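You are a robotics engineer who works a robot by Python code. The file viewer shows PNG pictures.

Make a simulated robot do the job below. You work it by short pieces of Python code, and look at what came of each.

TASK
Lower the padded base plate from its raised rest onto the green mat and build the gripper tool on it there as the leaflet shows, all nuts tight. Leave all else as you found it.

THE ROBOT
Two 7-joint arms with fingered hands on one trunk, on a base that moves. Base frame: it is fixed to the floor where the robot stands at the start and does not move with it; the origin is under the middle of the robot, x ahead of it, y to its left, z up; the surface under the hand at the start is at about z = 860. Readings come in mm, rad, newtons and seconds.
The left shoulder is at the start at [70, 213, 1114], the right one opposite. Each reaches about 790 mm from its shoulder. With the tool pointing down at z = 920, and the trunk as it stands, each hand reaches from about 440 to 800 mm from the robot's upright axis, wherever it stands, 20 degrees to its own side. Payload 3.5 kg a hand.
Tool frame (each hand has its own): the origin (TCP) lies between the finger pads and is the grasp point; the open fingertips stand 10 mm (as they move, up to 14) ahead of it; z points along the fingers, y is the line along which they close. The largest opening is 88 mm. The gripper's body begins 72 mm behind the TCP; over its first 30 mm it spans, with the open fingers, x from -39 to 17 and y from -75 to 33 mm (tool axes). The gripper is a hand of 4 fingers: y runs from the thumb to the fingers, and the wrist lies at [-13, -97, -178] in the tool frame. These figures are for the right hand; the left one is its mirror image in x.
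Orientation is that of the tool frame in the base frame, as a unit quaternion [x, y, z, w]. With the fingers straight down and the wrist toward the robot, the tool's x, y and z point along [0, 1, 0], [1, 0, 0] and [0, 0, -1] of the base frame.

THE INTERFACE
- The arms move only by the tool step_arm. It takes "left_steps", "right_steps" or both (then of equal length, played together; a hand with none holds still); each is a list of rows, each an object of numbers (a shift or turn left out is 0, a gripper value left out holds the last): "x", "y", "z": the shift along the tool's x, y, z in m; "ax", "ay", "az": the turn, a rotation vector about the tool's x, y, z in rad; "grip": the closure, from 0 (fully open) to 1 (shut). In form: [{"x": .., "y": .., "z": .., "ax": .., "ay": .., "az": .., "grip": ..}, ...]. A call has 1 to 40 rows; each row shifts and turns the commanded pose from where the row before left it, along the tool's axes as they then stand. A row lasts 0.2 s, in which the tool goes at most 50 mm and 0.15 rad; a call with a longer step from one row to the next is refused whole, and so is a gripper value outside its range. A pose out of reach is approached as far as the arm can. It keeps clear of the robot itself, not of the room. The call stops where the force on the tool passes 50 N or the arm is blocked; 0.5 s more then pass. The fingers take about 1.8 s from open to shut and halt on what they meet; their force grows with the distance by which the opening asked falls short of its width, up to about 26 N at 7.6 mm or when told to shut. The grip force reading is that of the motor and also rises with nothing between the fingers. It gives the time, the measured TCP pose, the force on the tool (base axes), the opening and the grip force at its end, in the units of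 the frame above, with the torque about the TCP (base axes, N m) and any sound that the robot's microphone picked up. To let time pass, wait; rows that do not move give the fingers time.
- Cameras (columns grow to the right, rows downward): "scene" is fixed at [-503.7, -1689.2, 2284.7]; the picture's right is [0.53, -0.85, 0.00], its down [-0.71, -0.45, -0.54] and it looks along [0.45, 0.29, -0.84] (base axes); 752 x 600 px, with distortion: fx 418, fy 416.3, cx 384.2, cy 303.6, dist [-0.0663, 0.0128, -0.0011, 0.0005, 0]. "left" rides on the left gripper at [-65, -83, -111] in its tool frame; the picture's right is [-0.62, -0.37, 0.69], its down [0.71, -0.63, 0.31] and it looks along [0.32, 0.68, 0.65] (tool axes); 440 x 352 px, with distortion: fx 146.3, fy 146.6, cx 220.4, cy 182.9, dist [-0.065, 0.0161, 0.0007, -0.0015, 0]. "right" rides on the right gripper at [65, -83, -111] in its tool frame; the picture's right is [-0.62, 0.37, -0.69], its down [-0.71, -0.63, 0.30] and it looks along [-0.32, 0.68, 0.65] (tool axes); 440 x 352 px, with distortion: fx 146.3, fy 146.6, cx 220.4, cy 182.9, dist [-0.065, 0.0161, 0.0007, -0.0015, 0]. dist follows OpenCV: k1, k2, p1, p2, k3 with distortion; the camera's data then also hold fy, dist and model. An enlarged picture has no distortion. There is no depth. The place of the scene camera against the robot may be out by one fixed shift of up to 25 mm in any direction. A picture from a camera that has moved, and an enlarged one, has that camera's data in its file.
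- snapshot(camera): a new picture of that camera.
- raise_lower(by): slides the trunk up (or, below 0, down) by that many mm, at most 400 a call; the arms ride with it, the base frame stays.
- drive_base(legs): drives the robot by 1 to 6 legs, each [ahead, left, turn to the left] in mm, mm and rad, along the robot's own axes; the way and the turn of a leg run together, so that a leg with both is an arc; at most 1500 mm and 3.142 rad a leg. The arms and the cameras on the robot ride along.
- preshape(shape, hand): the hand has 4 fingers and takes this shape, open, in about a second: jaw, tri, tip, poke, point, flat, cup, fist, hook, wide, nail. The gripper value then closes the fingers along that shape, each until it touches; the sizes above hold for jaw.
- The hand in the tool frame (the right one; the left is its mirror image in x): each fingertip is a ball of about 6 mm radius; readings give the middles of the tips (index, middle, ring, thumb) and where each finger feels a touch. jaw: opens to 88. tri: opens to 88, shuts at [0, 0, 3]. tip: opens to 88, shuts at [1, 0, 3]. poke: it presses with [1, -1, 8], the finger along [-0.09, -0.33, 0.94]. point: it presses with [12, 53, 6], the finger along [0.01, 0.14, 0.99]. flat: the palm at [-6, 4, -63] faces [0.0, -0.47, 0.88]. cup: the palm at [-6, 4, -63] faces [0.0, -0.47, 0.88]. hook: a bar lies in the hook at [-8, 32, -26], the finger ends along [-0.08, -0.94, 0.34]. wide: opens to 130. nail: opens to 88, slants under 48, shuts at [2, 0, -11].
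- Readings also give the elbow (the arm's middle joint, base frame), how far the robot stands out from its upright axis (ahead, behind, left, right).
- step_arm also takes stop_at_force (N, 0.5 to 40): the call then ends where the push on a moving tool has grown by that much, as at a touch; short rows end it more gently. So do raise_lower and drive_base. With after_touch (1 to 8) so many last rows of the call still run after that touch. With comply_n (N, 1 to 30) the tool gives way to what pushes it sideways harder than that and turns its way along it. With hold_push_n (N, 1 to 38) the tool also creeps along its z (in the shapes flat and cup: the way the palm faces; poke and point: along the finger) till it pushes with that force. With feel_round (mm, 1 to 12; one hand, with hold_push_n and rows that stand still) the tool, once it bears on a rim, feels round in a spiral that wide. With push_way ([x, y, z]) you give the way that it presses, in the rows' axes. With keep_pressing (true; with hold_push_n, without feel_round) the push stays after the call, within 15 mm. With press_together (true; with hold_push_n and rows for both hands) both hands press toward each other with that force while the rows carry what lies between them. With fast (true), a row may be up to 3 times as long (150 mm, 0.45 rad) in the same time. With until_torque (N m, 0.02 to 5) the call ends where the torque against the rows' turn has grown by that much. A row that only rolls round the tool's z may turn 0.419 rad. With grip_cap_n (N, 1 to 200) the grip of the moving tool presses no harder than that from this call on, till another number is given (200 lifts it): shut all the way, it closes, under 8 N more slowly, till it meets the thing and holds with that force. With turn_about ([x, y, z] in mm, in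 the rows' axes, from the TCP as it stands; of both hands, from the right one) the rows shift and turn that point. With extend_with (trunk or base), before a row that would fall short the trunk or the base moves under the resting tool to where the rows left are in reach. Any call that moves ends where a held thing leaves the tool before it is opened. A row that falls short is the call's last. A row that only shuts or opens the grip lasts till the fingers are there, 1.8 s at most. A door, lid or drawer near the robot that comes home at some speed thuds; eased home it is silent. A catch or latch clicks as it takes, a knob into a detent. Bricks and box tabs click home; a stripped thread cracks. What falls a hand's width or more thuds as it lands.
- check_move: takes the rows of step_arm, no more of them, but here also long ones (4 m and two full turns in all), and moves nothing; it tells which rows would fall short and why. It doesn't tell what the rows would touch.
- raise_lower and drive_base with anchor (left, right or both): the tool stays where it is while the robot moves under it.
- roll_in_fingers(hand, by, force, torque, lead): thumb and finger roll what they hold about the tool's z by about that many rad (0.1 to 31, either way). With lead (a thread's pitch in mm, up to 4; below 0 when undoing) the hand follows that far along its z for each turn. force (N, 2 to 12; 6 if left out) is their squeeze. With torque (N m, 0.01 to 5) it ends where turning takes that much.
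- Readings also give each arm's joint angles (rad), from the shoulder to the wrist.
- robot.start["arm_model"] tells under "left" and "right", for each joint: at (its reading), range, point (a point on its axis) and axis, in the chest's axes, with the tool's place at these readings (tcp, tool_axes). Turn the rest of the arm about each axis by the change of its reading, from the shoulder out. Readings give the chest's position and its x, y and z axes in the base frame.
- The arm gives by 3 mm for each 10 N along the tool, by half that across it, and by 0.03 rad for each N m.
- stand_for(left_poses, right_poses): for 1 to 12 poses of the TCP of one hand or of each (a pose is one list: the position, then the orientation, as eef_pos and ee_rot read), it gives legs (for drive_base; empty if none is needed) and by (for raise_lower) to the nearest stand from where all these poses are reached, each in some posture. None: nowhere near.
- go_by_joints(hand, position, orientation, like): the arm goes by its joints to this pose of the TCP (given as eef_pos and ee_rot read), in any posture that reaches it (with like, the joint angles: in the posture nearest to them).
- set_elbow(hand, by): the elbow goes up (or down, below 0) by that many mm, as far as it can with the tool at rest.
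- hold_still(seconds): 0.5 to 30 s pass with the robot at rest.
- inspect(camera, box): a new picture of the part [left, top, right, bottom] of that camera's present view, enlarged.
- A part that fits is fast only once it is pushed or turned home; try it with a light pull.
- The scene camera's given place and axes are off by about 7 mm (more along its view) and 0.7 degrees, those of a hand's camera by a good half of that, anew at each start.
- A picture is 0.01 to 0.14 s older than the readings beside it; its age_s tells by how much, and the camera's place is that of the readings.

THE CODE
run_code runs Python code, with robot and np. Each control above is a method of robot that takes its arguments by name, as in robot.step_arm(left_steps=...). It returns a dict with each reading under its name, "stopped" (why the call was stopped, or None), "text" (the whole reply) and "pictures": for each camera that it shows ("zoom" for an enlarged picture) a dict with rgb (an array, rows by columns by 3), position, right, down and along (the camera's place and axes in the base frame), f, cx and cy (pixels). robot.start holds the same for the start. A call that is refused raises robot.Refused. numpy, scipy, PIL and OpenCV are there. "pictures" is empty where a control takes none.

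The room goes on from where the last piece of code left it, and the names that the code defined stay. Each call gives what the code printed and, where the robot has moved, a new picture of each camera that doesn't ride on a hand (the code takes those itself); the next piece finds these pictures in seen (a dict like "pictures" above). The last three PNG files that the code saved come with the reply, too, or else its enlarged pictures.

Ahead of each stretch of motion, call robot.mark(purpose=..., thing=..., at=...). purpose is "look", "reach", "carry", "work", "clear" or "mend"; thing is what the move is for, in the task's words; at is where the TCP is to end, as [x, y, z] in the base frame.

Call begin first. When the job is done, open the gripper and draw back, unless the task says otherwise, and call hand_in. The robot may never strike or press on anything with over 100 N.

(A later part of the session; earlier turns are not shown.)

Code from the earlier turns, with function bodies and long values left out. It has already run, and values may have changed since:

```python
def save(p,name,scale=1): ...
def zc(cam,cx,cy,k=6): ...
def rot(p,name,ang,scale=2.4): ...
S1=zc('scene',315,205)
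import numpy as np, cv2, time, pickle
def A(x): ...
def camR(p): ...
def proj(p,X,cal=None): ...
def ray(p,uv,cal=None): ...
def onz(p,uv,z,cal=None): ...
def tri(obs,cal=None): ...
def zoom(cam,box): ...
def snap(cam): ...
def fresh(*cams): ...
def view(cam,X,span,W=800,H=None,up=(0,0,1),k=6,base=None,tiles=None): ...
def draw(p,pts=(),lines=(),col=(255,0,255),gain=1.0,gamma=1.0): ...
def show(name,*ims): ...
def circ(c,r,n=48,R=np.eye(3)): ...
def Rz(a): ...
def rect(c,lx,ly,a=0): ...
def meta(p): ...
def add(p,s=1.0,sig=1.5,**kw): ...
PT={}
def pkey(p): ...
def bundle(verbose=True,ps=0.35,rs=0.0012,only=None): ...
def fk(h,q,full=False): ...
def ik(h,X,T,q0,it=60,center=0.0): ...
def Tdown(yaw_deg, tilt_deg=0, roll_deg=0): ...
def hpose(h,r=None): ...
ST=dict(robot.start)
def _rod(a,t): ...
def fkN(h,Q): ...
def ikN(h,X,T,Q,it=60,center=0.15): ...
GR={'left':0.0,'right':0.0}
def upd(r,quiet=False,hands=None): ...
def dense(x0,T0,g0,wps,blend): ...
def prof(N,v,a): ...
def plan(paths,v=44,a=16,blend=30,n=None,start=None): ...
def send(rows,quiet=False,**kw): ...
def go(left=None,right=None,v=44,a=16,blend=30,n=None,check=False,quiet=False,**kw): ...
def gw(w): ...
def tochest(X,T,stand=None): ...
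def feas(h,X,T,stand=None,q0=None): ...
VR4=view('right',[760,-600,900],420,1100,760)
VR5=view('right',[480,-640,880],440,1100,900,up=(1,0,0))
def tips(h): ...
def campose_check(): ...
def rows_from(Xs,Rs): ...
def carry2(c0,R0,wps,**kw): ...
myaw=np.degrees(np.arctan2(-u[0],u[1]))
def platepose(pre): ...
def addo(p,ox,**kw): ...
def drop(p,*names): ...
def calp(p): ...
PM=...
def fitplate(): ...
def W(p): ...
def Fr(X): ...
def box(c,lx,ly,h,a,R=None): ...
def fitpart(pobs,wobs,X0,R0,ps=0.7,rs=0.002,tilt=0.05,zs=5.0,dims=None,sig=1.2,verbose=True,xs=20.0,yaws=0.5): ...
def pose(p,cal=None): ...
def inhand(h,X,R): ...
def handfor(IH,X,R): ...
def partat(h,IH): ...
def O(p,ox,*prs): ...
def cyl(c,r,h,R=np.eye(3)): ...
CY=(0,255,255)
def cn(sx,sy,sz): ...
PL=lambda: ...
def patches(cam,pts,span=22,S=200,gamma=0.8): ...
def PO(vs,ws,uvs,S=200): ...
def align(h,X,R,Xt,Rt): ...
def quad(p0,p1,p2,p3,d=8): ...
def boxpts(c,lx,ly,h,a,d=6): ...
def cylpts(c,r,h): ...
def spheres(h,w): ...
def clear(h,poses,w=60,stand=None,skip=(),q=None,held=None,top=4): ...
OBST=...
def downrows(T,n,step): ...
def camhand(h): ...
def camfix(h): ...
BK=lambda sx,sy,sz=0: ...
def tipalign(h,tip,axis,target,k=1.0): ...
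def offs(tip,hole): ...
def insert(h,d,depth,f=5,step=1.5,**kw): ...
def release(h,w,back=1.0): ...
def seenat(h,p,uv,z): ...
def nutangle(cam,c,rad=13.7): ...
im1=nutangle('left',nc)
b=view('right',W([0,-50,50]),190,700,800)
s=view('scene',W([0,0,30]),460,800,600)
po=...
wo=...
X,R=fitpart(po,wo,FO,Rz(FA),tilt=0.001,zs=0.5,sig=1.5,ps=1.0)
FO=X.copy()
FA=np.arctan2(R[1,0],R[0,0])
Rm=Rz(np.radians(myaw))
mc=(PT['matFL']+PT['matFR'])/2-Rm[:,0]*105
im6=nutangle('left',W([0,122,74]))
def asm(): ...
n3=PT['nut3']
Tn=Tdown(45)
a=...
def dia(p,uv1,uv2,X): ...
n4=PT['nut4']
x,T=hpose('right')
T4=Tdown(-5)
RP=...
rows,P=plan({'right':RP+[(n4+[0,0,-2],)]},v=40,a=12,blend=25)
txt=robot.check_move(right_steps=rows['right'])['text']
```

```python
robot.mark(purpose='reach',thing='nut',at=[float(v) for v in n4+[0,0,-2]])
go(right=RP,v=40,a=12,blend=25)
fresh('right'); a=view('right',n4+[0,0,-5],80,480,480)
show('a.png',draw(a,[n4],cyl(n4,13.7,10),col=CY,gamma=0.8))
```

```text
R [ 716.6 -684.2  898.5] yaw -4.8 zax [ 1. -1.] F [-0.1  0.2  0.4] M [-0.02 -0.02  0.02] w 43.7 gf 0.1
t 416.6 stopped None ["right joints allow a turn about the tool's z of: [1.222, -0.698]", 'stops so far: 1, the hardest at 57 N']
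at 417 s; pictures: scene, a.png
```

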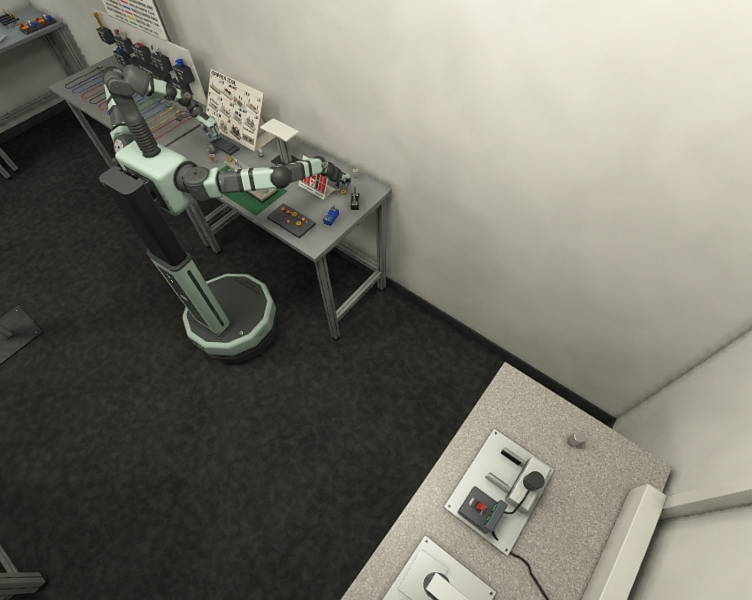

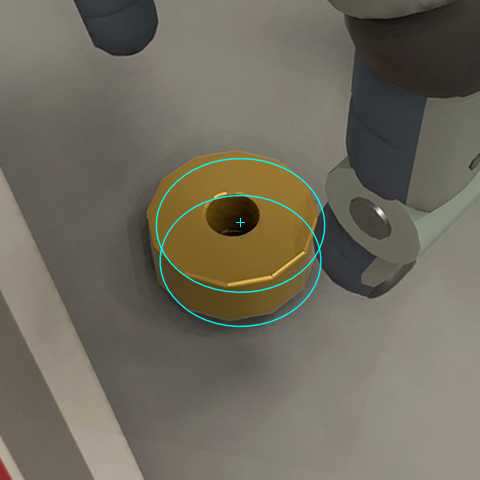

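```python
N4=seenat('right',a,(232,214),875.3)
g=N4+[0,0,-2.2]-T4@[0.6,-0.8,0]
rows,_=plan({'right':[(g,T4,gw(38))]},v=8,a=5); rows['right']+=[{'grip':1.0}]
r=send(rows,grip_cap_n=7); print(ST['right_fingertips'])
x,T=hpose('right'); IHn=A([0.6,-1.3,x[2]-N4[2]]); print(IHn)
if not ST['stopped'] and 18<ST['right_grip_width']<28:
    st=W(PM['sR']); Tn=Tdown(42); tg=st+[0,0,4+14]-Tn@IHn
    robot.mark(purpose='carry',thing='nut',at=[float(v) for v in tg])
    RP=[(x+[0,-3,60],),([655,-700,1005],),([555,-640,1020],Tdown(15)),([505,-450,1020],Tn),(tg+[0,-8,22],),(tg,)]
    rows,P=plan({'right':RP},v=40,a=9,blend=22); clear('right',P['right'],28,held=cylpts([0,0,11],14,13))
    send(rows); print(ST['right_fingertips'])
    fresh('left','right')
    a=view('right',st+[0,0,4],70,600,600); b=view('left',st+[0,0,6],70,600,600)
    show('a.png',draw(a,[st],[A([st,st-[0,0,13.5]])],col=CY,gamma=0.8),draw(b,[st],[A([st,st-[0,0,13.5]])],col=CY,gamma=0.8))
```

```text
seen [ 715.54 -683.94  874.84] camfix [-1.86 -0.02 -0.91]
R [ 716.2 -684.1  872.5] yaw -4.8 zax [ 1. -1.] F [ 0.  -0.5  0.5] M [0.   0.01 0.01] w 20.9 gf 7.3
t 419.4 stopped None ['right_touch: [[-0.3, 13.6, 3.4], -, -, [-1.1, -13.1, 1.6]]', "right joints allow a turn about the tool's z of: [1.047, -0.698]", 'stops so far: 1, the hardest at 57 N']
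[[0.4, 17.3, 3.2], [-6.9, -3.3, -43.3], [-21.7, -5.8, -50.7], [-0.3, -17.2, 2.4]]
[ 0.6  -1.3  -2.34]
right rows 19 joint margin 0.15 [('sR', (4, 'held', 19)), ('blackbody', (14, 'body', 0)), ('top', (18, 'held', 19)), ('card', (30, 'flange', 0))]
R [ 508.1 -368.6  981.4] yaw 41.7 zax [0. 0.] F [ 0.1 -0.9 -1.2] M [-0.02  0.    0.01] w 21.4 gf 7.0
t 423.6 stopped None ['right_touch: [[0.8, 12.4, 3.1], -, -, [-0.4, -12.9, 2.0]]', "right joints allow a turn about the tool's z of: [4.363, -2.618]", 'stops so far: 1, the hardest at 57 N']
[[0.4, 17.3, 3.2], [-7.0, -1.8, -49.0], [-20.8, -3.8, -54.6], [-0.3, -17.2, 2.4]]
at 424 s; pictures: scene, a.png
```

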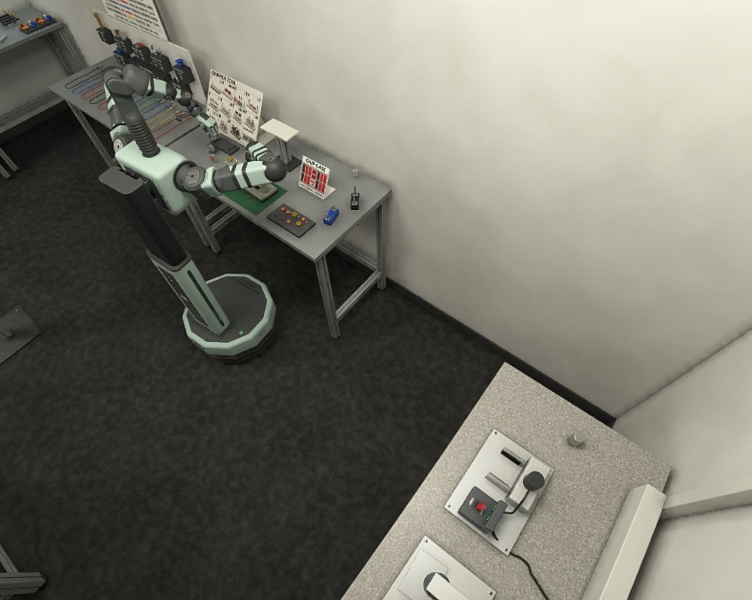

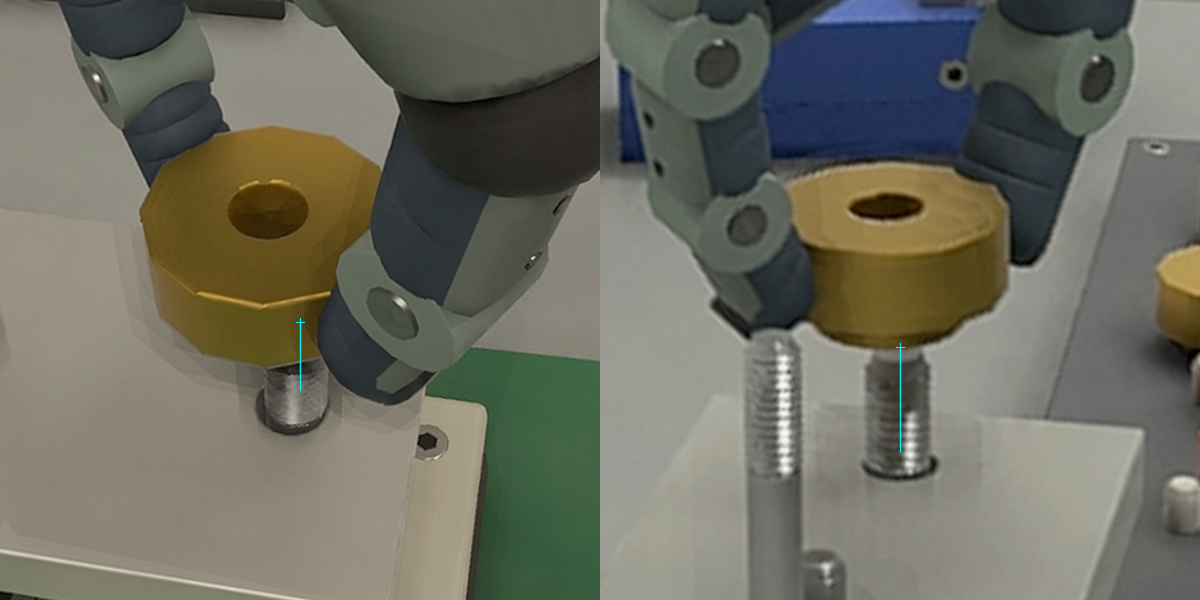

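```python
d=offs([(a,(268,209)),(b,(286.5,206))],[(a,(295,403)),(b,(297,463))])
robot.mark(purpose='carry',thing='nut',at=[float(v) for v in hpose('right')[0]+[d[0],d[1],-14]])
r=insert('right',d,18,f=3,step=1.2)
fresh('left','right')
a=view('right',st+[0,0,0],60,450,450); b=view('left',st+[0,0,0],50,500,500)
show('a.png',draw(a,[st],[A([st,st-[0,0,13.5]])],col=CY,gamma=0.8),draw(b,[st],[A([st,st-[0,0,13.5]])],col=CY,gamma=0.8))
```

```text
tip [   0.53 -118.48   92.16] hole [  -0.19 -121.54   58.38] miss [0.5 0.5] [0.59 0.59] offset [ -1.11  -2.94 -33.78]
R [ 507.6 -372.2  967. ] yaw 41.7 zax [0. 0.] F [ 1.3 -0.5  0.5] M [0.   0.02 0.01] w 21.7 gf 7.2
t 427.6 stopped stopped in row 17 (right hand): the force on the tool changed by as much as was asked; the commanded pose now lies on the row's line, as far along as the tool got ['right_touch: [[-0.2, 12.8, 3.1], -, -, [0.6, -13.4, 1.4]]', "right joints allow a turn about the tool's z of: [4.363, -2.618]", 'stops so far: 1, the hardest at 57 N', "stopped in row 17 (right hand): the force on the tool changed by as much as was asked; the commanded pose now lies on the row's line, as far along as the tool got"]
sank [ 0.5  3.6 14.4]
at 428 s; pictures: scene, a.png
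```

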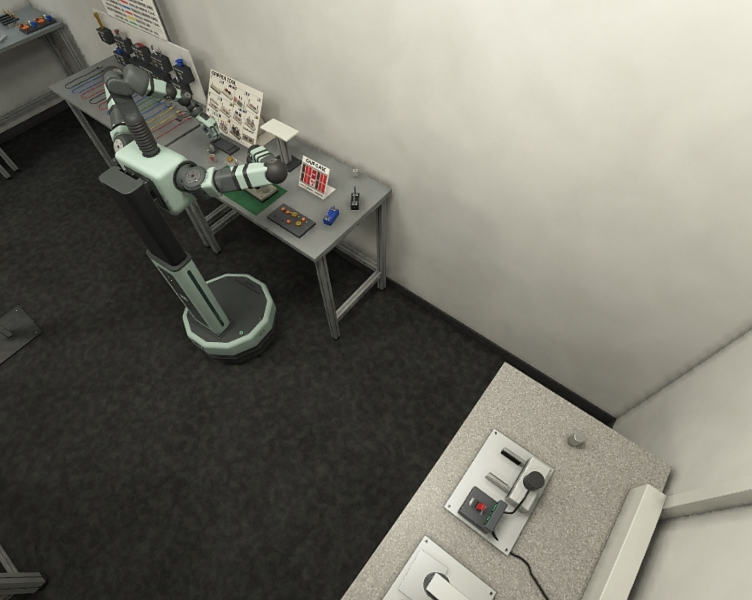

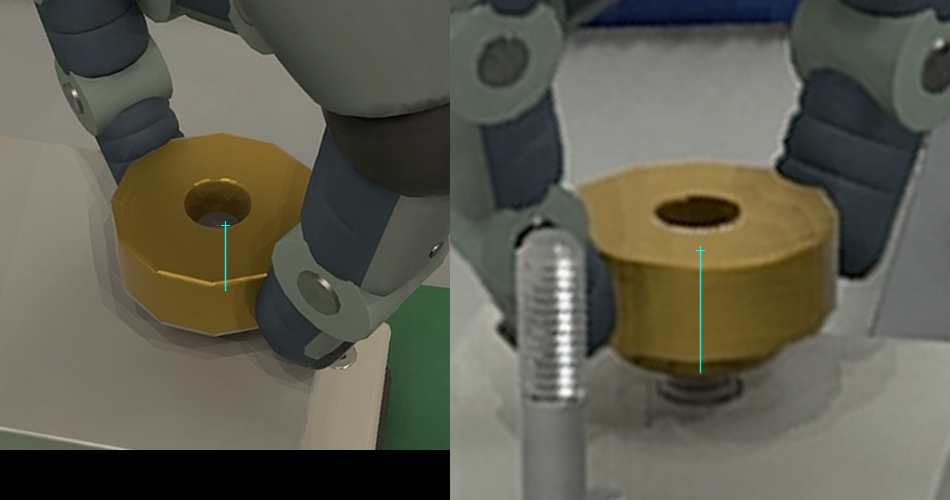

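```python
robot.mark(purpose='work',thing='nut',at=[float(v) for v in hpose('right')[0]+[0,0,-5]])
def rolldown(h,lead,force=8,maxcalls=3,by=31):
    x0=hpose(h)[0]; tot=0
    for i in range(maxcalls):
        r=upd(robot.roll_in_fingers(hand=h,by=by,force=force,lead=lead),hands=[h]); tot+=r.get('fingers rolled',0)
        print('sank',x0-hpose(h)[0],'total',tot)
        if r['stopped'] or 'slip' in r['text'] or r.get('strokes',30)<30: break
    return r
r=rolldown('right',1.25,maxcalls=2)
fresh('left','right')
a=view('right',st+[0,0,0],60,450,450); b=view('left',st+[0,0,0],50,500,500)
show('a.png',draw(a,[st],[A([st,st-[0,0,13.5]])],col=CY,gamma=0.8),draw(b,[st],[A([st,st-[0,0,13.5]])],col=CY,gamma=0.8))
```

```text
R [ 500.8 -370.5  961.6] yaw -91.5 zax [ 8. -6.] F [-0.3  0.2 -0.3] M [-0.03 -0.03 -0.02] w 0.0 gf 9.5
t 511.6 stopped the grip shut on nothing ['left_mean force: [-0.13, -0.11, -0.07]', 'right_mean force: [-0.1, 0.06, 0.03]', 'stops so far: 1, the hardest at 57 N', 'fingers rolled: 24.539', 'strokes: 31', 'stopped: the grip shut on nothing']
sank [ 6.8 -1.7  5.4] total 24.539
at 512 s; pictures: scene, a.png
```

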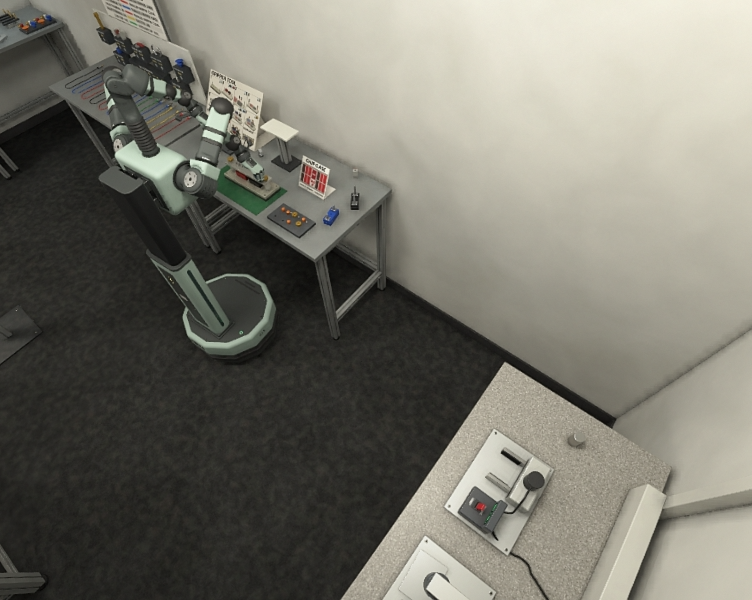

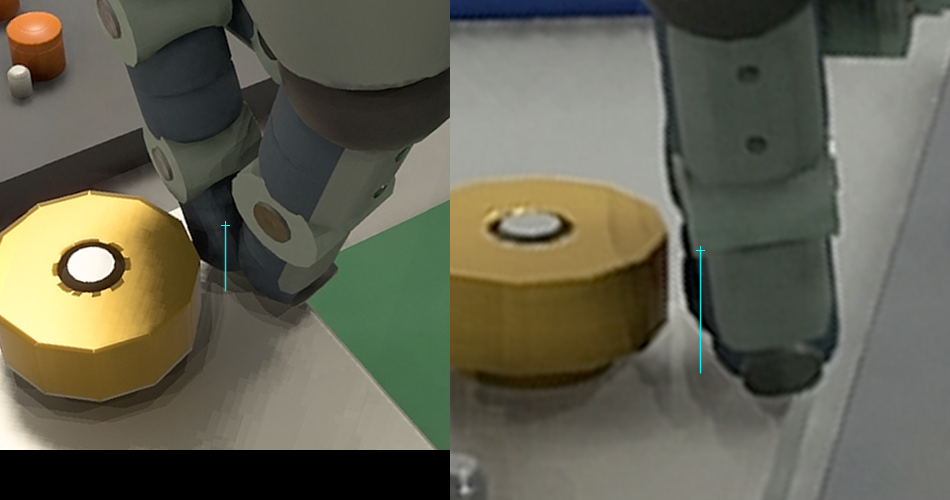

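```python
nR,e=tri([(a,(92,265)),(b,(530-450,223))]); print(nR,e)
x,T=hpose('right'); T3=Tdown(12)
robot.mark(purpose='mend',thing='nut',at=[float(nR[0]),float(nR[1]),963])
RP=[(x+[-2,0,22],T,gw(12)),(x+[5,-4,45],Tdown(-60),gw(25)),([nR[0],nR[1]-2,1005],Tdown(-10),gw(50)),([nR[0],nR[1],992],T3,gw(70))]
rows,P=plan({'right':RP},v=45,a=12,blend=15); txt=robot.check_move(right_steps=rows['right'])['text']; print(txt[:40],ST['right_joint angles'])
if txt.startswith('every row'):
    send(rows)
    upd(robot.preshape(shape='tri',hand='right'),True); GR['right']=0.0
    fresh('left','right')
    a=view('right',W([10,-100,50]),170,700,700); b=view('left',W([5,40,50]),220,800,700)
    show('a.png',draw(a,PL(),col=CY,gamma=0.8),draw(b,PL(),col=CY,gamma=0.8))
```

```text
[ 523.58 -376.3   965.67] [0.3651712416690467, 0.36517124166908166]
every row is in reach
right fingertips a [2.185, -0.169, 0.726, 1.92, 1.196, -0.497, 1.731]
R [ 522.2 -377.6  993.4] yaw 12.3 zax [ 3. -3.] F [-0.5  0.   0.1] M [-0.01  0.02  0.02] w 17.5 gf 0.1
t 516.5 stopped None ["right joints allow a turn about the tool's z of: [3.84, -3.142]", 'stops so far: 1, the hardest at 57 N']
at 518 s; pictures: scene, a.png
```

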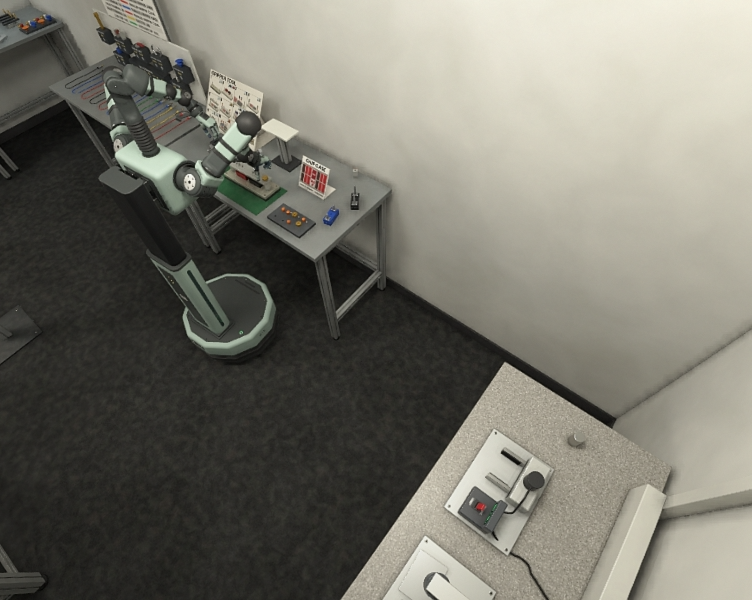

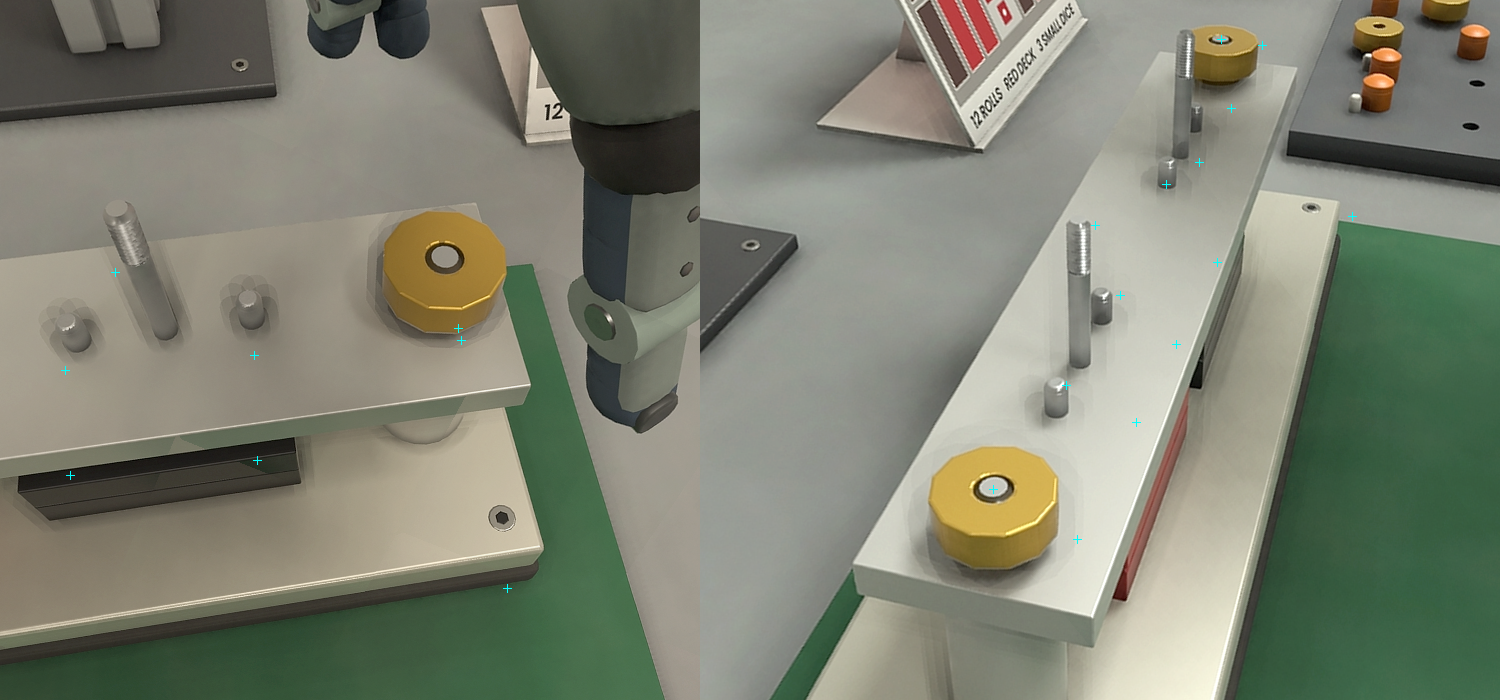

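```python
po=O(a,0,(PM['NR'],(502,517)),((0,-122,74),(444,257)),(PM['tR'],(117,208)))+O(b,700,(PM['NR'],(1311,207)),((0,122,74),(993,486)),((0,-122,74),(1220,39)),(PM['tL'],(1078,225)),(PM['tR'],(1186,33)))
wo=O(a,0,(PT['restNR'],(239,64)),(PT['matFR'],(533,264)))+O(b,700,(PT['restNR'],(751,245)),(PT['nut3'],(1379,25)))
X,R=fitpart(po,wo,FO,Rz(FA),tilt=0.001,zs=0.5,sig=1.5,ps=1.0)
FO=X.copy(); FA=np.arctan2(R[1,0],R[0,0]); asm()
def onmat(): print('pad corners in mat frame (half size 105 x 200)',[((W([sx*50,sy*149,0])-mc)@Rm)[:2].round(0).tolist() for sx in(1,-1) for sy in(1,-1)])
onmat()
nc=W([0,-122,74]); imA=nutangle('right',nc); cf=camfix('right'); print(nc,cf)
g=nc+cf*0.7+[0,0,-3.0]-T3@[0,-1.5,0]
robot.mark(purpose='work',thing='nut',at=[float(v) for v in g])
rows,_=plan({'right':[(g+[0,0,12],T3,gw(44)),(g,T3,gw(38))]},v=6,a=4,blend=4); rows['right']+=[{'grip':gw(38)},{}]
r=send(rows); print(ST['right_fingertips'])
fresh('right','left'); a=view('right',nc,70,500,500); b=view('left',nc,70,500,500); show('a.png',draw(a,[nc]+tips('right'),col=CY),draw(b,[nc]+tips('right'),col=CY))
```

```text
part [ 531.   -252.56  891.8 ] yaw -3.7 tilt(mrad) [-0.  0.] sd [0.46 0.48 0.37] [1. 1. 2.] dims []
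 px [0.7 1.1 0.9 0.8 0.9 0.5 2.7 2.4 1.4 0.7 0.4 0.8]
 camshift [('right', [-0.6, -0.4, -0.6]), ('left', [1.0, -0.1, 0.6])]
pad corners in mat frame (half size 105 x 200) [[82.0, 131.0], [89.0, -167.0], [-18.0, 128.0], [-11.0, -170.0]]
[ 523.06 -374.3   965.8 ] [-0.97 -0.55  0.73]
R [ 524.7 -374.3  963.4] yaw 11.9 zax [-3.  3.] F [0.1 0.3 0.2] M [0.01 0.01 0.04] w 39.1 gf 0.0
t 519.6 stopped None ['left_mean force: [0.4, -0.05, 0.1]', 'right_mean force: [-0.34, 0.27, 0.2]', "right joints allow a turn about the tool's z of: [3.84, -3.316]", 'stops so far: 1, the hardest at 57 N']
[[7.3, 24.9, 2.9], [-6.6, 25.0, 3.1], [-20.8, -6.4, -46.3], [0.4, -27.2, 3.0]]
at 520 s; pictures: scene, a.png
```

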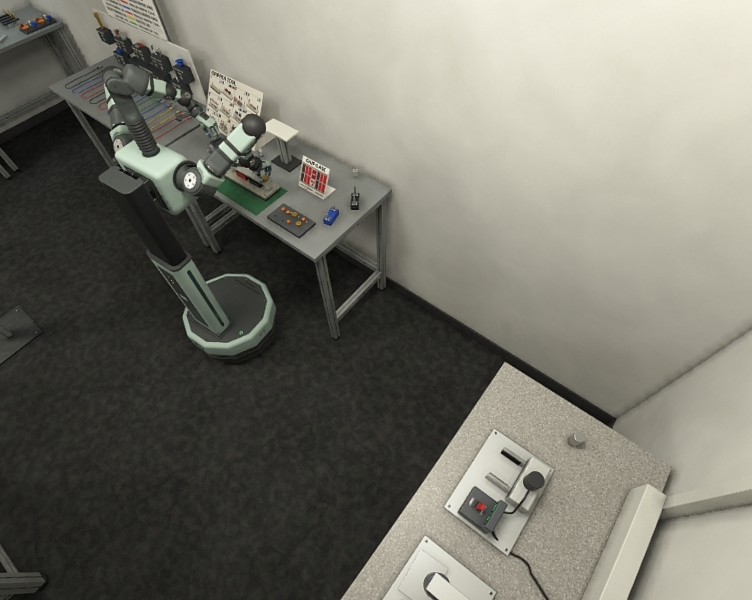

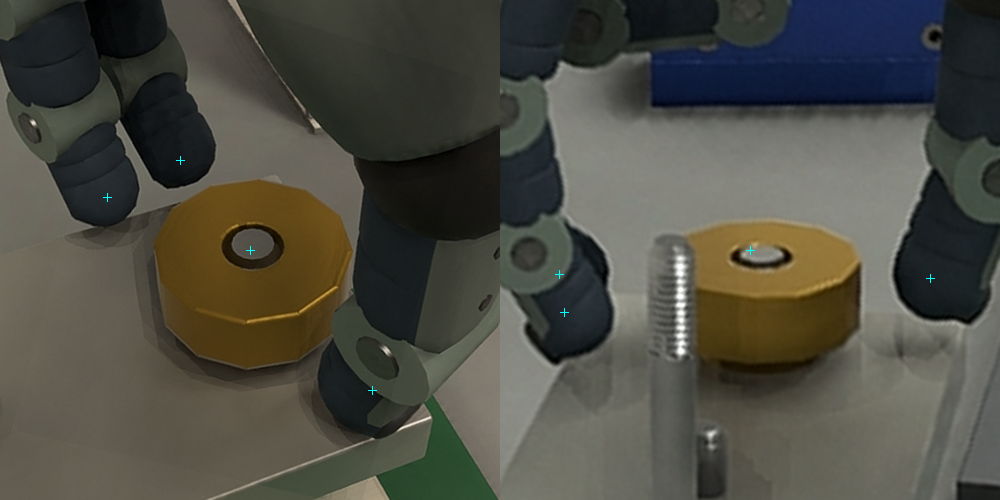

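```python
r=send({'right':[{'grip':1.0},{},{}]},grip_cap_n=26); print(ST['right_fingertips'])
r=send({'right':[{'az':0.07}]*10},until_torque=0.3,turn_about=[0,-1.0,0]); print(ST['right_fingertips'])
fresh('right','left'); imB=nutangle('right',nc)
b=view('left',nc,70,400,400)
show('a.png',imA,imB,draw(b,[nc],col=CY))
```

```text
R [ 524.1 -374.2  961.2] yaw 11.9 zax [-3.  3.] F [-3.1 -0.9  0.2] M [ 0.02 -0.02  0.03] w 16.8 gf 25.7
t 521.3 stopped None ['left_mean force: [-0.09, -0.06, -0.23]', 'right_mean force: [-0.78, -0.57, -0.06]', 'right_touch: [[8.0, 11.0, 3.1], [-7.2, 11.0, 4.0], -, [0.7, -13.3, 2.7]]', "right joints allow a turn about the tool's z of: [3.84, -3.316]", 'stops so far: 1, the hardest at 57 N']
[[9.0, 13.5, 3.4], [-8.3, 14.0, 2.6], [-20.5, -6.8, -50.4], [-0.1, -17.0, 1.9]]
R [ 523.  -375.9  962.7] yaw -23.1 zax [-2. -4.] F [-1.7 -2.9  0.6] M [-0.02  0.01  0.25] w 16.0 gf 26.1
t 525.1 stopped stopped in row 10 (right hand): the torque grew by the amount asked; the commanded pose is now the measured one ['right_touch: [[5.0, 12.9, 2.9], [-6.3, 10.1, 4.4], -, [4.3, -14.8, 1.6]]', "right joints allow a turn about the tool's z of: [3.316, -3.84]", 'stops so far: 1, the hardest at 57 N', 'stopped in row 10 (right hand): the torque grew by the amount asked; the commanded pose is now the measured one']
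[[6.7, 14.9, 3.2], [-9.0, 12.8, 1.4], [-22.2, -2.8, -54.9], [3.4, -17.4, 2.0]]
at 525 s; pictures: scene, a.png
```

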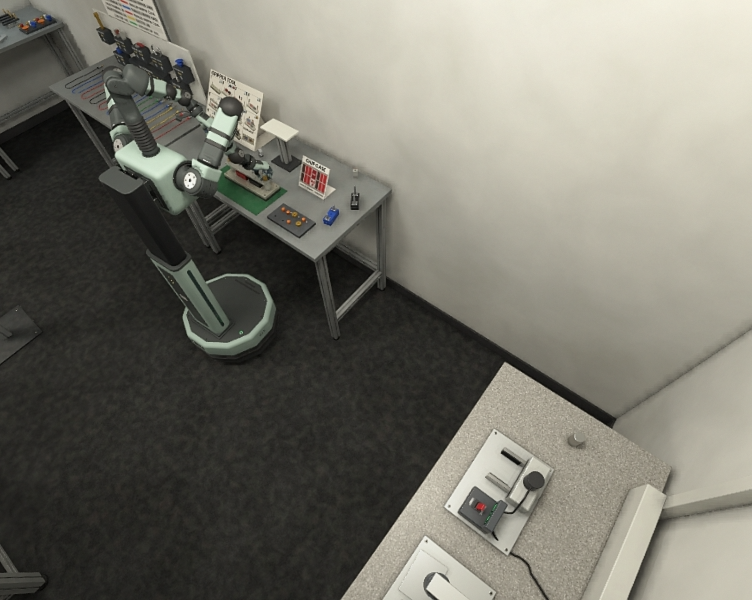

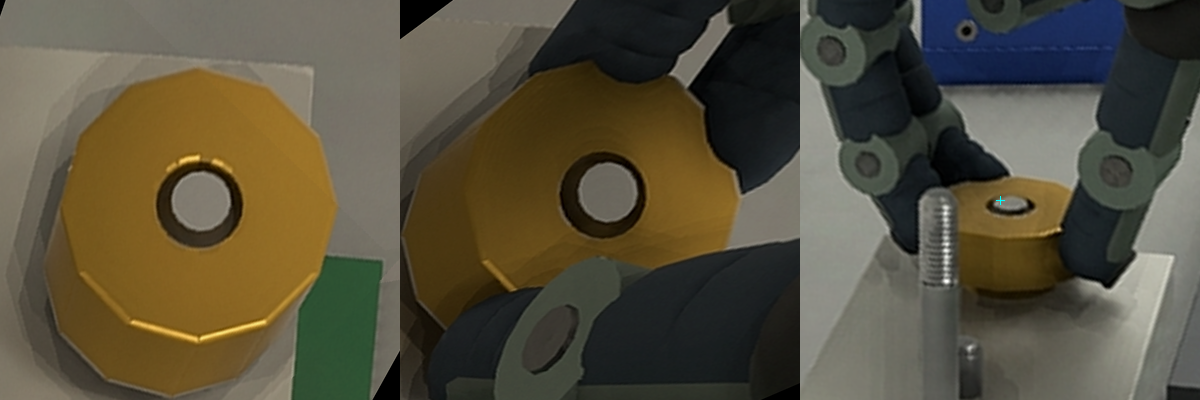

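```python
robot.mark(purpose='clear',thing='nut',at=[float(v) for v in hpose('right')[0]+[0,0,50]])
release('right',44,0.3)
cs=A([onz(VR5,uv,889.5) for uv in [(727,191),(818,182),(849,386),(757,398)]]); print(cs,np.linalg.norm(cs[0]-cs[1]),np.linalg.norm(cs[1]-cs[2]),cs.mean(0))
blC=(PT['blT1']+PT['blT2'])/2; blC[2]=889.7; d=PT['blT2']-PT['blT1']; blyaw=np.degrees(np.arctan2(d[1],d[0])); print(blC,blyaw,np.linalg.norm(d))
Tbl=Tdown(blyaw-90); gb=A([blC[0],blC[1],879.5])-Tbl@[-4.5,0,0]
robot.mark(purpose='reach',thing='blue gripper body',at=[float(v) for v in gb])
x,T=hpose('right')
RP=[(x+[0,0,40],),([525,-480,1015],Tdown(-35)),([545,-690,1000],Tbl),(gb+[0,0,75],Tbl,gw(70))]
rows,P=plan({'right':RP},v=44,a=12,blend=25); txt=robot.check_move(right_steps=rows['right'])['text']; print(txt[:40]); clear('right',P['right'],70)
if txt.startswith('every row') and ST['right_grip_width']>38:
    send(rows)
    upd(robot.preshape(shape='jaw',hand='right'),True); GR['right']=0.0
    fresh('right')
    a=view('right',blC+[0,0,5],150,700,700)
    show('a.png',draw(a,[PT['blT1'],PT['blT2']],box(blC,84,38,28,np.radians(blyaw)),col=CY,gamma=0.8))
```

```text
released right 44.4 None [0.1, 0.2, -0.6]
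[[ 587.23 -710.74  889.5 ]
 [ 592.1  -748.7   889.5 ]
 [ 508.57 -760.29  889.5 ]
 [ 503.19 -722.13  889.5 ]] 38.272310627355004 84.32580276211753 [ 547.77 -735.46  889.5 ]
[ 547.8  -735.31  889.7 ] 7.744257340726085 62.07527715261065
every row is in reach
right fingertips a
right rows 15 joint margin 0.13 [('top', (8, 'finger', 0)), ('sR', (20, 'thumb', 0)), ('blue', (29, 'finger', 15)), ('tR', (49, 'thenar', 0))]
R [ 553.7 -734.1  952.8] yaw -82.0 zax [ 0. -2.] F [-1.1 -0.3  0.7] M [0.   0.02 0.03] w 69.6 gf 0.0
t 530.8 stopped None ["right joints allow a turn about the tool's z of: [1.047, -4.887]", 'stops so far: 1, the hardest at 57 N']
at 532 s; pictures: scene, a.png
```

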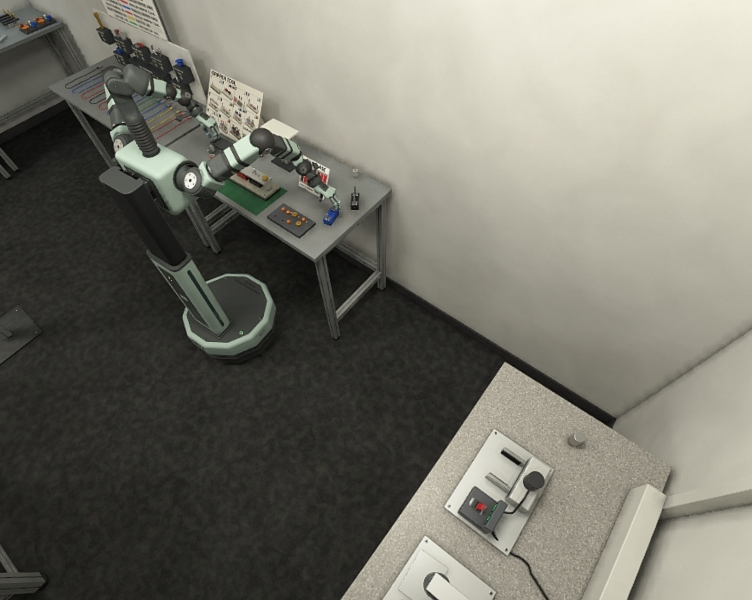

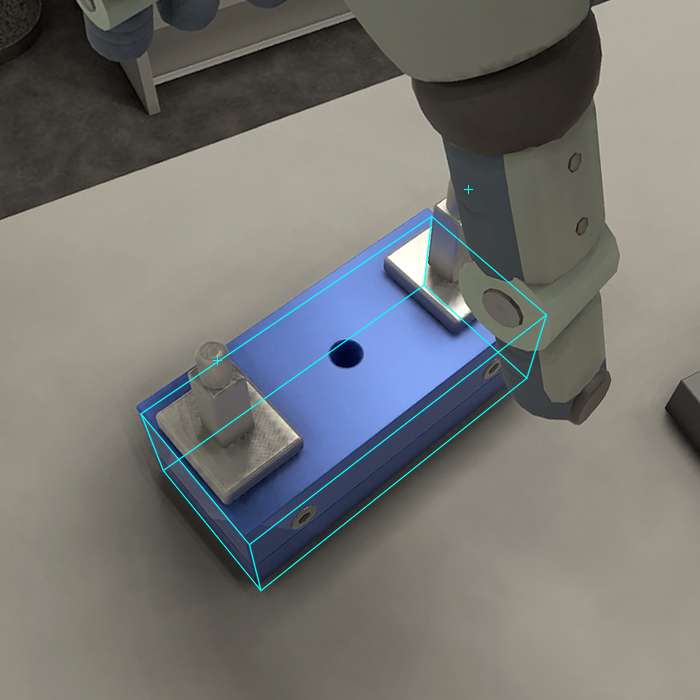

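```python
B1=seenat('right',a,(346,353),890.5)
gb=B1+[0,0,-10.5]-Tbl@[-4.5,-1,0]
rows,_=plan({'right':[(gb+[0,0,35],Tbl,gw(62)),(gb,Tbl,gw(54))]},v=16,a=7,blend=10); rows['right']+=[{'grip':1.0}]
r=send(rows,grip_cap_n=15); print(ST['right_fingertips'])
x,T=hpose('right')
if not ST['stopped'] and 28<ST['right_grip_width']<40:
    OBST.pop('blue')
    IH=(A([-4.5,-1.5,x[2]-B1[2]]),T.T@Rz(np.radians(blyaw-90))); held=boxpts([0,0,0],38,84,28,0,10)@IH[1].T+IH[0]
    tg,Tg=handfor(IH,W([0,57.7,101.5+5+28.5]),Rz(FA))
    robot.mark(purpose='carry',thing='blue gripper body',at=[float(v) for v in tg+[0,0,-46]])
    RP=[(x+[0,0,70],),([540,-600,1030],Tdown(-55)),([530,-400,1045],Tdown(-15)),(tg+[0,-25,25],Tg),(tg+[0,0,12],),(tg,)]
    rows,P=plan({'right':RP},v=38,a=9,blend=22); txt=robot.check_move(right_steps=rows['right'])['text']; print(txt[:40]); clear('right',P['right'],38,held=held)
    if txt.startswith('every row'):
        send(rows); print(ST['right_fingertips'])
        fresh('right','left'); st=W(PM['tL'])
        a=view('right',st+[0,0,5],150,800,700); b=view('left',st+[0,0,5],130,700,700)
        show('a.png',draw(a,PL(),col=CY,gamma=0.8),draw(b,PL(),col=CY,gamma=0.8))
```

```text
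seen [ 547.65 -734.53  889.71] camfix [-0.13  2.43 -1.58]
R [ 551.4 -735.7  880.7] yaw -82.4 zax [-2. -0.] F [0.3 0.8 1.3] M [ 0.   -0.04  0.03] w 31.1 gf 15.2
t 535.3 stopped None ['right_touch: [[4.4, 17.0, 2.7], [-10.3, 16.8, 3.5], [-23.0, 17.5, 0.1], [0.8, -20.9, 3.8]]', "right joints allow a turn about the tool's z of: [1.047, -3.142]", 'stops so far: 1, the hardest at 57 N']
[[5.5, 21.5, 2.4], [-10.2, 21.0, 2.4], [-22.7, 20.7, 0.0], [0.2, -24.5, 3.7]]
every row is in reach
right fingertips a
right rows 22 joint margin 0.12 [('tL', (17, 'held', 22)), ('tR', (32, 'held', 18)), ('sL', (34, 'held', 22)), ('top', (47, 'held', 22))]
R [ 537.5 -190.3 1019.2] yaw -4.1 zax [ 3. -0.] F [-0.3 -0.4 -3.3] M [ 0.   -0.03  0.01] w 30.6 gf 15.1
t 540.6 stopped None ['right_touch: [[5.2, 18.1, 2.3], [-9.7, 17.7, 3.2], [-22.6, 16.9, -0.1], [0.2, -19.8, 2.5]]', "right joints allow a turn about the tool's z of: [0.0, -3.491]", 'stops so far: 1, the hardest at 57 N']
[[5.5, 21.5, 2.4], [-9.3, 20.5, 2.8], [-22.7, 20.7, 0.0], [0.6, -23.6, 2.9]]
at 541 s; pictures: scene, a.png
```

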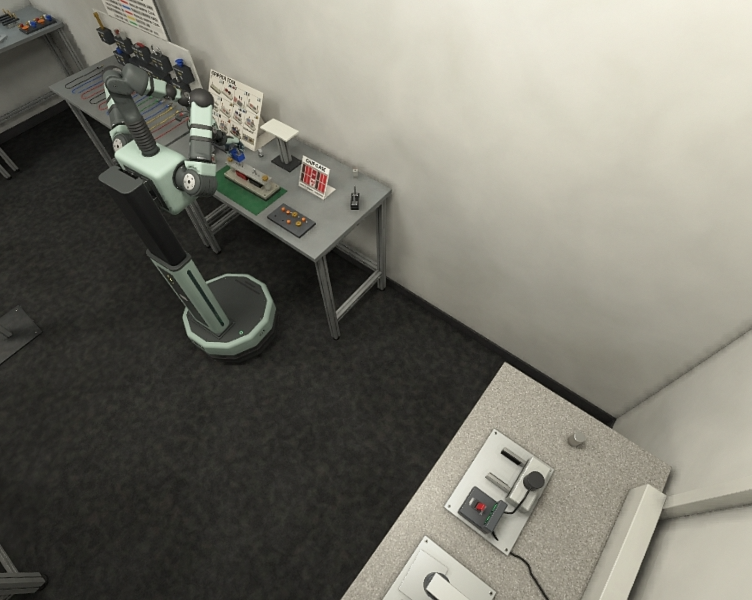

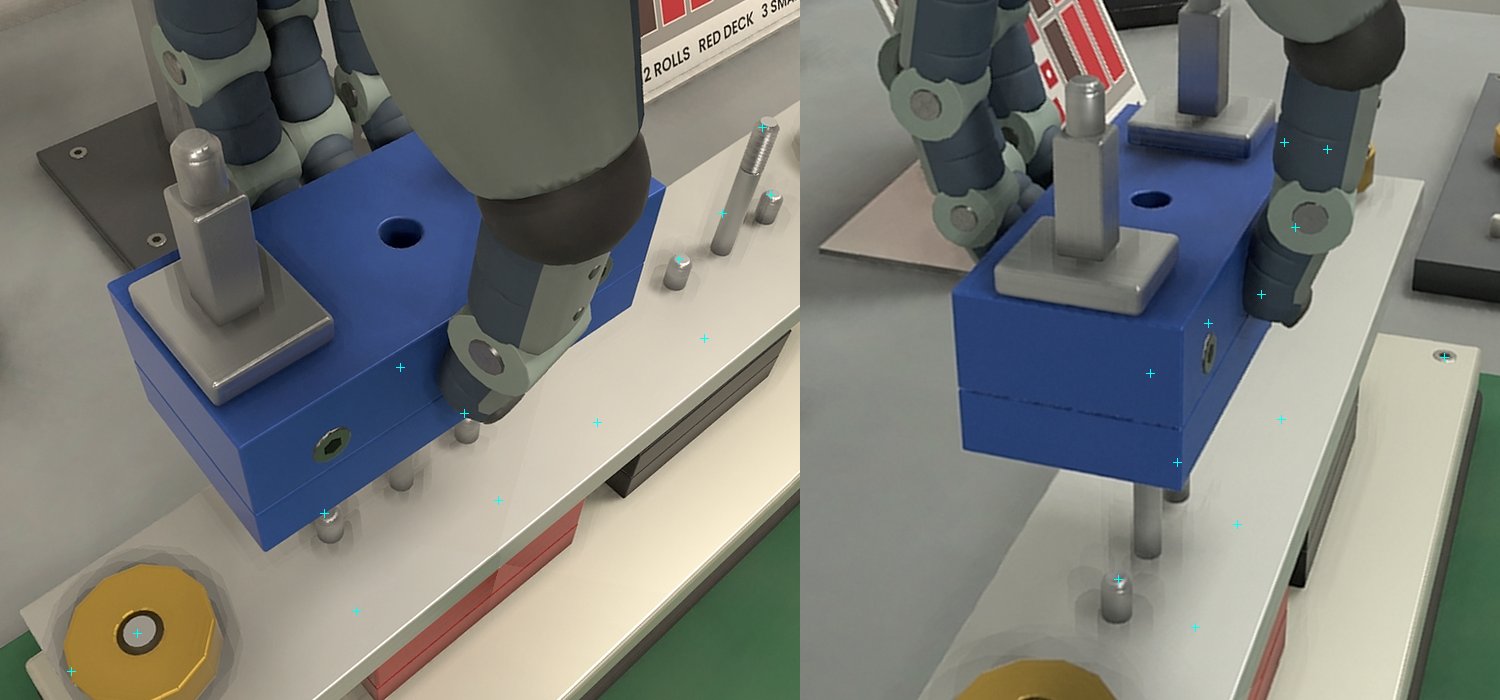

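```python
for k,y in(('q1',78),('q2',38),('q3',-38),('q4',-78)): PM[k]=(0,y,68)
wo=O(a,0,(W([0,122,74]),(140,634)),(W(PM['tR']),(768,123)),(W([0,57.7,60]),(401,480)),(W(PM['q3']),(679,259)),(W([0,-57.7,60]),(720,249)))+O(b,800,(W([0,57.7,60]),(1147,551)),(W(PM['q1']),(1117,577)),(W(PM['NR']),(1444,354)))
po=O(a,0,((0,0,0),(401,232)),(cn(1,1,0),(107,285)),(cn(-1,1,0),(240,447)),(cn(-1,1,1),(266,551)),(cn(-1,-1,0),(665,184)),(cn(-1,-1,1),(632,304)),(lambda d:(0,31,d[3]),(195,143)))+O(b,800,((0,0,0),(1151,199)),(cn(1,1,0),(952,292)),(cn(-1,1,0),(1184,331)),(cn(-1,1,1),(1182,489)),(cn(1,1,1),(962,450)),(lambda d:(0,31,d[3]),(1086,82)))
X,R=partat('right',IH)
X,R=fitpart(po,wo,X,R,dims=[38,84,29,32],sig=1.5,ps=1.0)
print('top',Fr(X),'yaw',np.degrees(np.arctan2(R[1,0],R[0,0])-FA),'hole bottom',Fr(X+R@[0,0,-30]))
```

```text
part [ 534.09 -193.76 1029.2 ] yaw -5.1 tilt(mrad) [ 0. -2.] sd [0.27 0.41 0.39] [4. 4. 3.] dims [37.62 83.74 29.34 32.58]
 px [0.6 0.4 1.2 0.8 1.1 1.3 0.5 0.7 0.1 1.7 1.4 1.9 0.8 2.3 2.9 2.1 2.2 1.2 3.1 1.7 1.6]
 camshift [('right', [0.4, 0.0, -0.7]), ('left', [0.1, -0.8, -0.3])]
top [ -0.74  58.88 137.4 ] yaw -1.3923932922759887 hole bottom [ -0.75  58.93 107.4 ]
at 541 s; pictures: none, as the robot has not moved
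```

```python
t1,T1=align('right',X,R,W([0,57.7,101.5+3+29.4]),Rz(FA))
x0=hpose('right')[0]
rows,_=plan({'right':[(t1,T1)]},v=5,a=5); rows['right']+=[{}]+downrows(T1,4,1.8)+downrows(T1,6,4.5)+downrows(T1,8,1.8)
r=send(rows,stop_at_force=8); print('sank',x0-hpose('right')[0])
fresh('left'); b=view('left',W([0,58,85]),120,560,560); show('a.png',draw(b,[],box(W([0,57.7,89.4]),37.7,83.8,29.4,FA),col=CY,gamma=0.8))
```

```text
R [ 538.3 -191.8  970.7] yaw -2.5 zax [ 1. -4.] F [-1.1 -0.5  0. ] M [-0.01 -0.03  0.  ] w 29.4 gf 15.4
t 545.8 stopped stopped in row 22 (right hand): the force on the tool changed by as much as was asked; the commanded pose now lies on the row's line, as far along as the tool got ['right_touch: [[4.6, 17.2, 2.9], [-9.6, 16.1, 2.8], [-22.8, 15.4, 0.4], [-0.8, -21.6, 1.9]]', "right joints allow a turn about the tool's z of: [0.175, -3.316]", 'stops so far: 1, the hardest at 57 N', "stopped in row 22 (right hand): the force on the tool changed by as much as was asked; the commanded pose now lies on the row's line, as far along as the tool got"]
sank [-0.8  1.5 48.5]
at 546 s; pictures: scene, a.png
```

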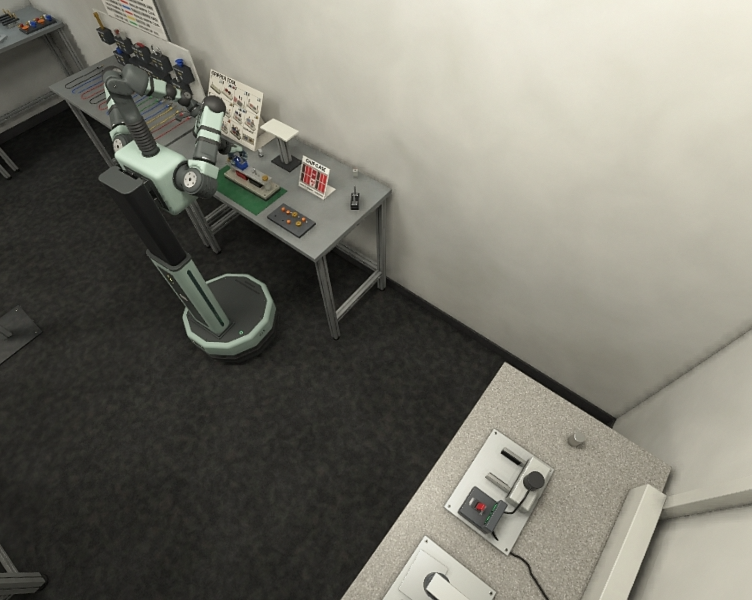

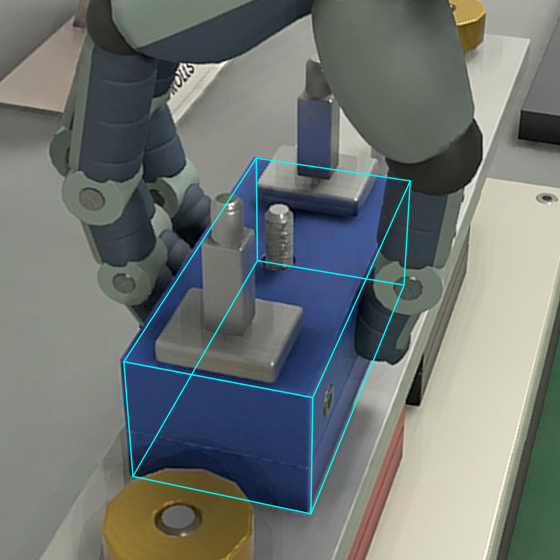

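```python
robot.mark(purpose='clear',thing='blue gripper body',at=[float(v) for v in hpose('right')[0]+[0,0,60]])
release('right',58,0.3)
OBST['blue']=np.concatenate([boxpts(W([0,57.7,89.4]),38,84,29,FA)]+[cylpts(W([0,57.7+y,122]),5,32) for y in(31,-31)])
p1=PT['bbT1']; p2=onz(S1,A((1039,409))/1.7,p1[2]); p1s=onz(S1,A((1046,319))/1.7,p1[2]); p2=p2+(p1-p1s); bbC=(p1+p2)/2; bbC[2]=891; d=p1-p2; bbyaw=np.degrees(np.arctan2(d[1],d[0])); print(p1,p2,bbC,bbyaw,onz(VR4,(1034,513),891))
Tbb=Tdown(bbyaw-90); gb=A([bbC[0],bbC[1],885])-Tbb@[-7,-1,0]
OBST.pop('blackbody')
robot.mark(purpose='reach',thing='black gripper body',at=[float(v) for v in gb])
x,T=hpose('right')
RP=[(x+[0,0,55],),([532,-300,1055],Tdown(-8)),([545,-580,1055],Tdown(-35)),([640,-750,1035],Tbb),(gb+[0,0,115],Tbb),(gb+[0,0,75],Tbb,gw(60))]
rows,P=plan({'right':RP+[(gb,)]},v=44,a=12,blend=25); txt=robot.check_move(right_steps=rows['right'])['text']; print(txt[:40]); clear('right',P['right'],60)
```

```text
released right 58.7 None [-1.1, -0.2, 0.2]
[ 716.64 -756.42  946.79] [ 665.33 -787.84  946.79] [ 690.98 -772.13  891.  ] 31.476442735436184 [ 689.53 -772.65  891.  ]
every row is in reach
right fingertips a
right rows 23 joint margin 0.16 [('card', (3, 'camera', 23)), ('blue', (6, 'thumb', 0)), ('top', (10, 'thumb', 0)), ('tL', (21, 'thumb', 0))]
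at 547 s; pictures: scene
```

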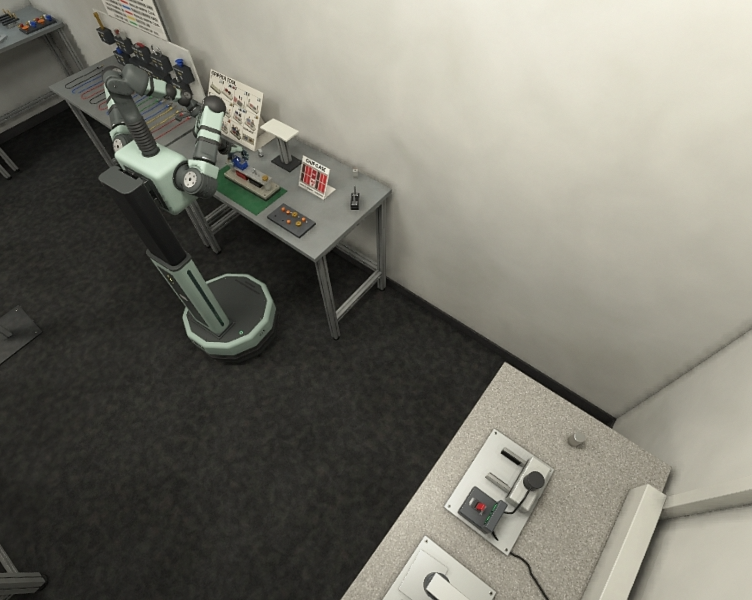

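```python
bbC=A([690.3,-772.4,891]); bbyaw=31.7
Tbb=Tdown(bbyaw-90,-9); gb=A([bbC[0],bbC[1],882.5])-Tdown(bbyaw-90)@[-6,-1,0]
RP=[(x+[0,0,55],),([532,-300,1055],Tdown(-8)),([545,-580,1055],Tdown(-35,-5)),([640,-755,1035],Tbb),(gb+[0,0,115],Tbb),(gb+[0,0,75],Tbb,gw(60))]
rows,P=plan({'right':RP+[(gb,)]},v=44,a=12,blend=25); txt=robot.check_move(right_steps=rows['right'])['text']; print(txt[:40]); clear('right',P['right'],60,top=6)
if txt.startswith('every row'):
    go(right=RP,v=44,a=12,blend=25)
    fresh('right','scene')
    a=view('right',bbC+[0,0,15],150,700,700); s=view('scene',[700,-700,980],330,700,700)
    show('a.png',draw(a,[p1,p2],box(bbC,84,38,29.4,np.radians(bbyaw)),col=CY,gamma=0.6),s)
```

```text
every row is in reach
right fingertips a
right rows 23 joint margin 0.16 [('blue', (6, 'thumb', 0)), ('top', (10, 'thumb', 0)), ('tL', (21, 'thumb', 0)), ('card', (24, 'camera', 23)), ('sL', (47, 'finger', 0)), ('tR', (57, 'finger', 5))]
R [ 695.3 -770.6  954.9] yaw -58.2 zax [-80. 135.] F [0.2 0.5 0.5] M [ 0.05  0.   -0.01] w 59.4 gf 0.0
t 552.6 stopped None ["right joints allow a turn about the tool's z of: [0.349, -1.047]", 'stops so far: 1, the hardest at 57 N']
at 553 s; pictures: scene, a.png
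```

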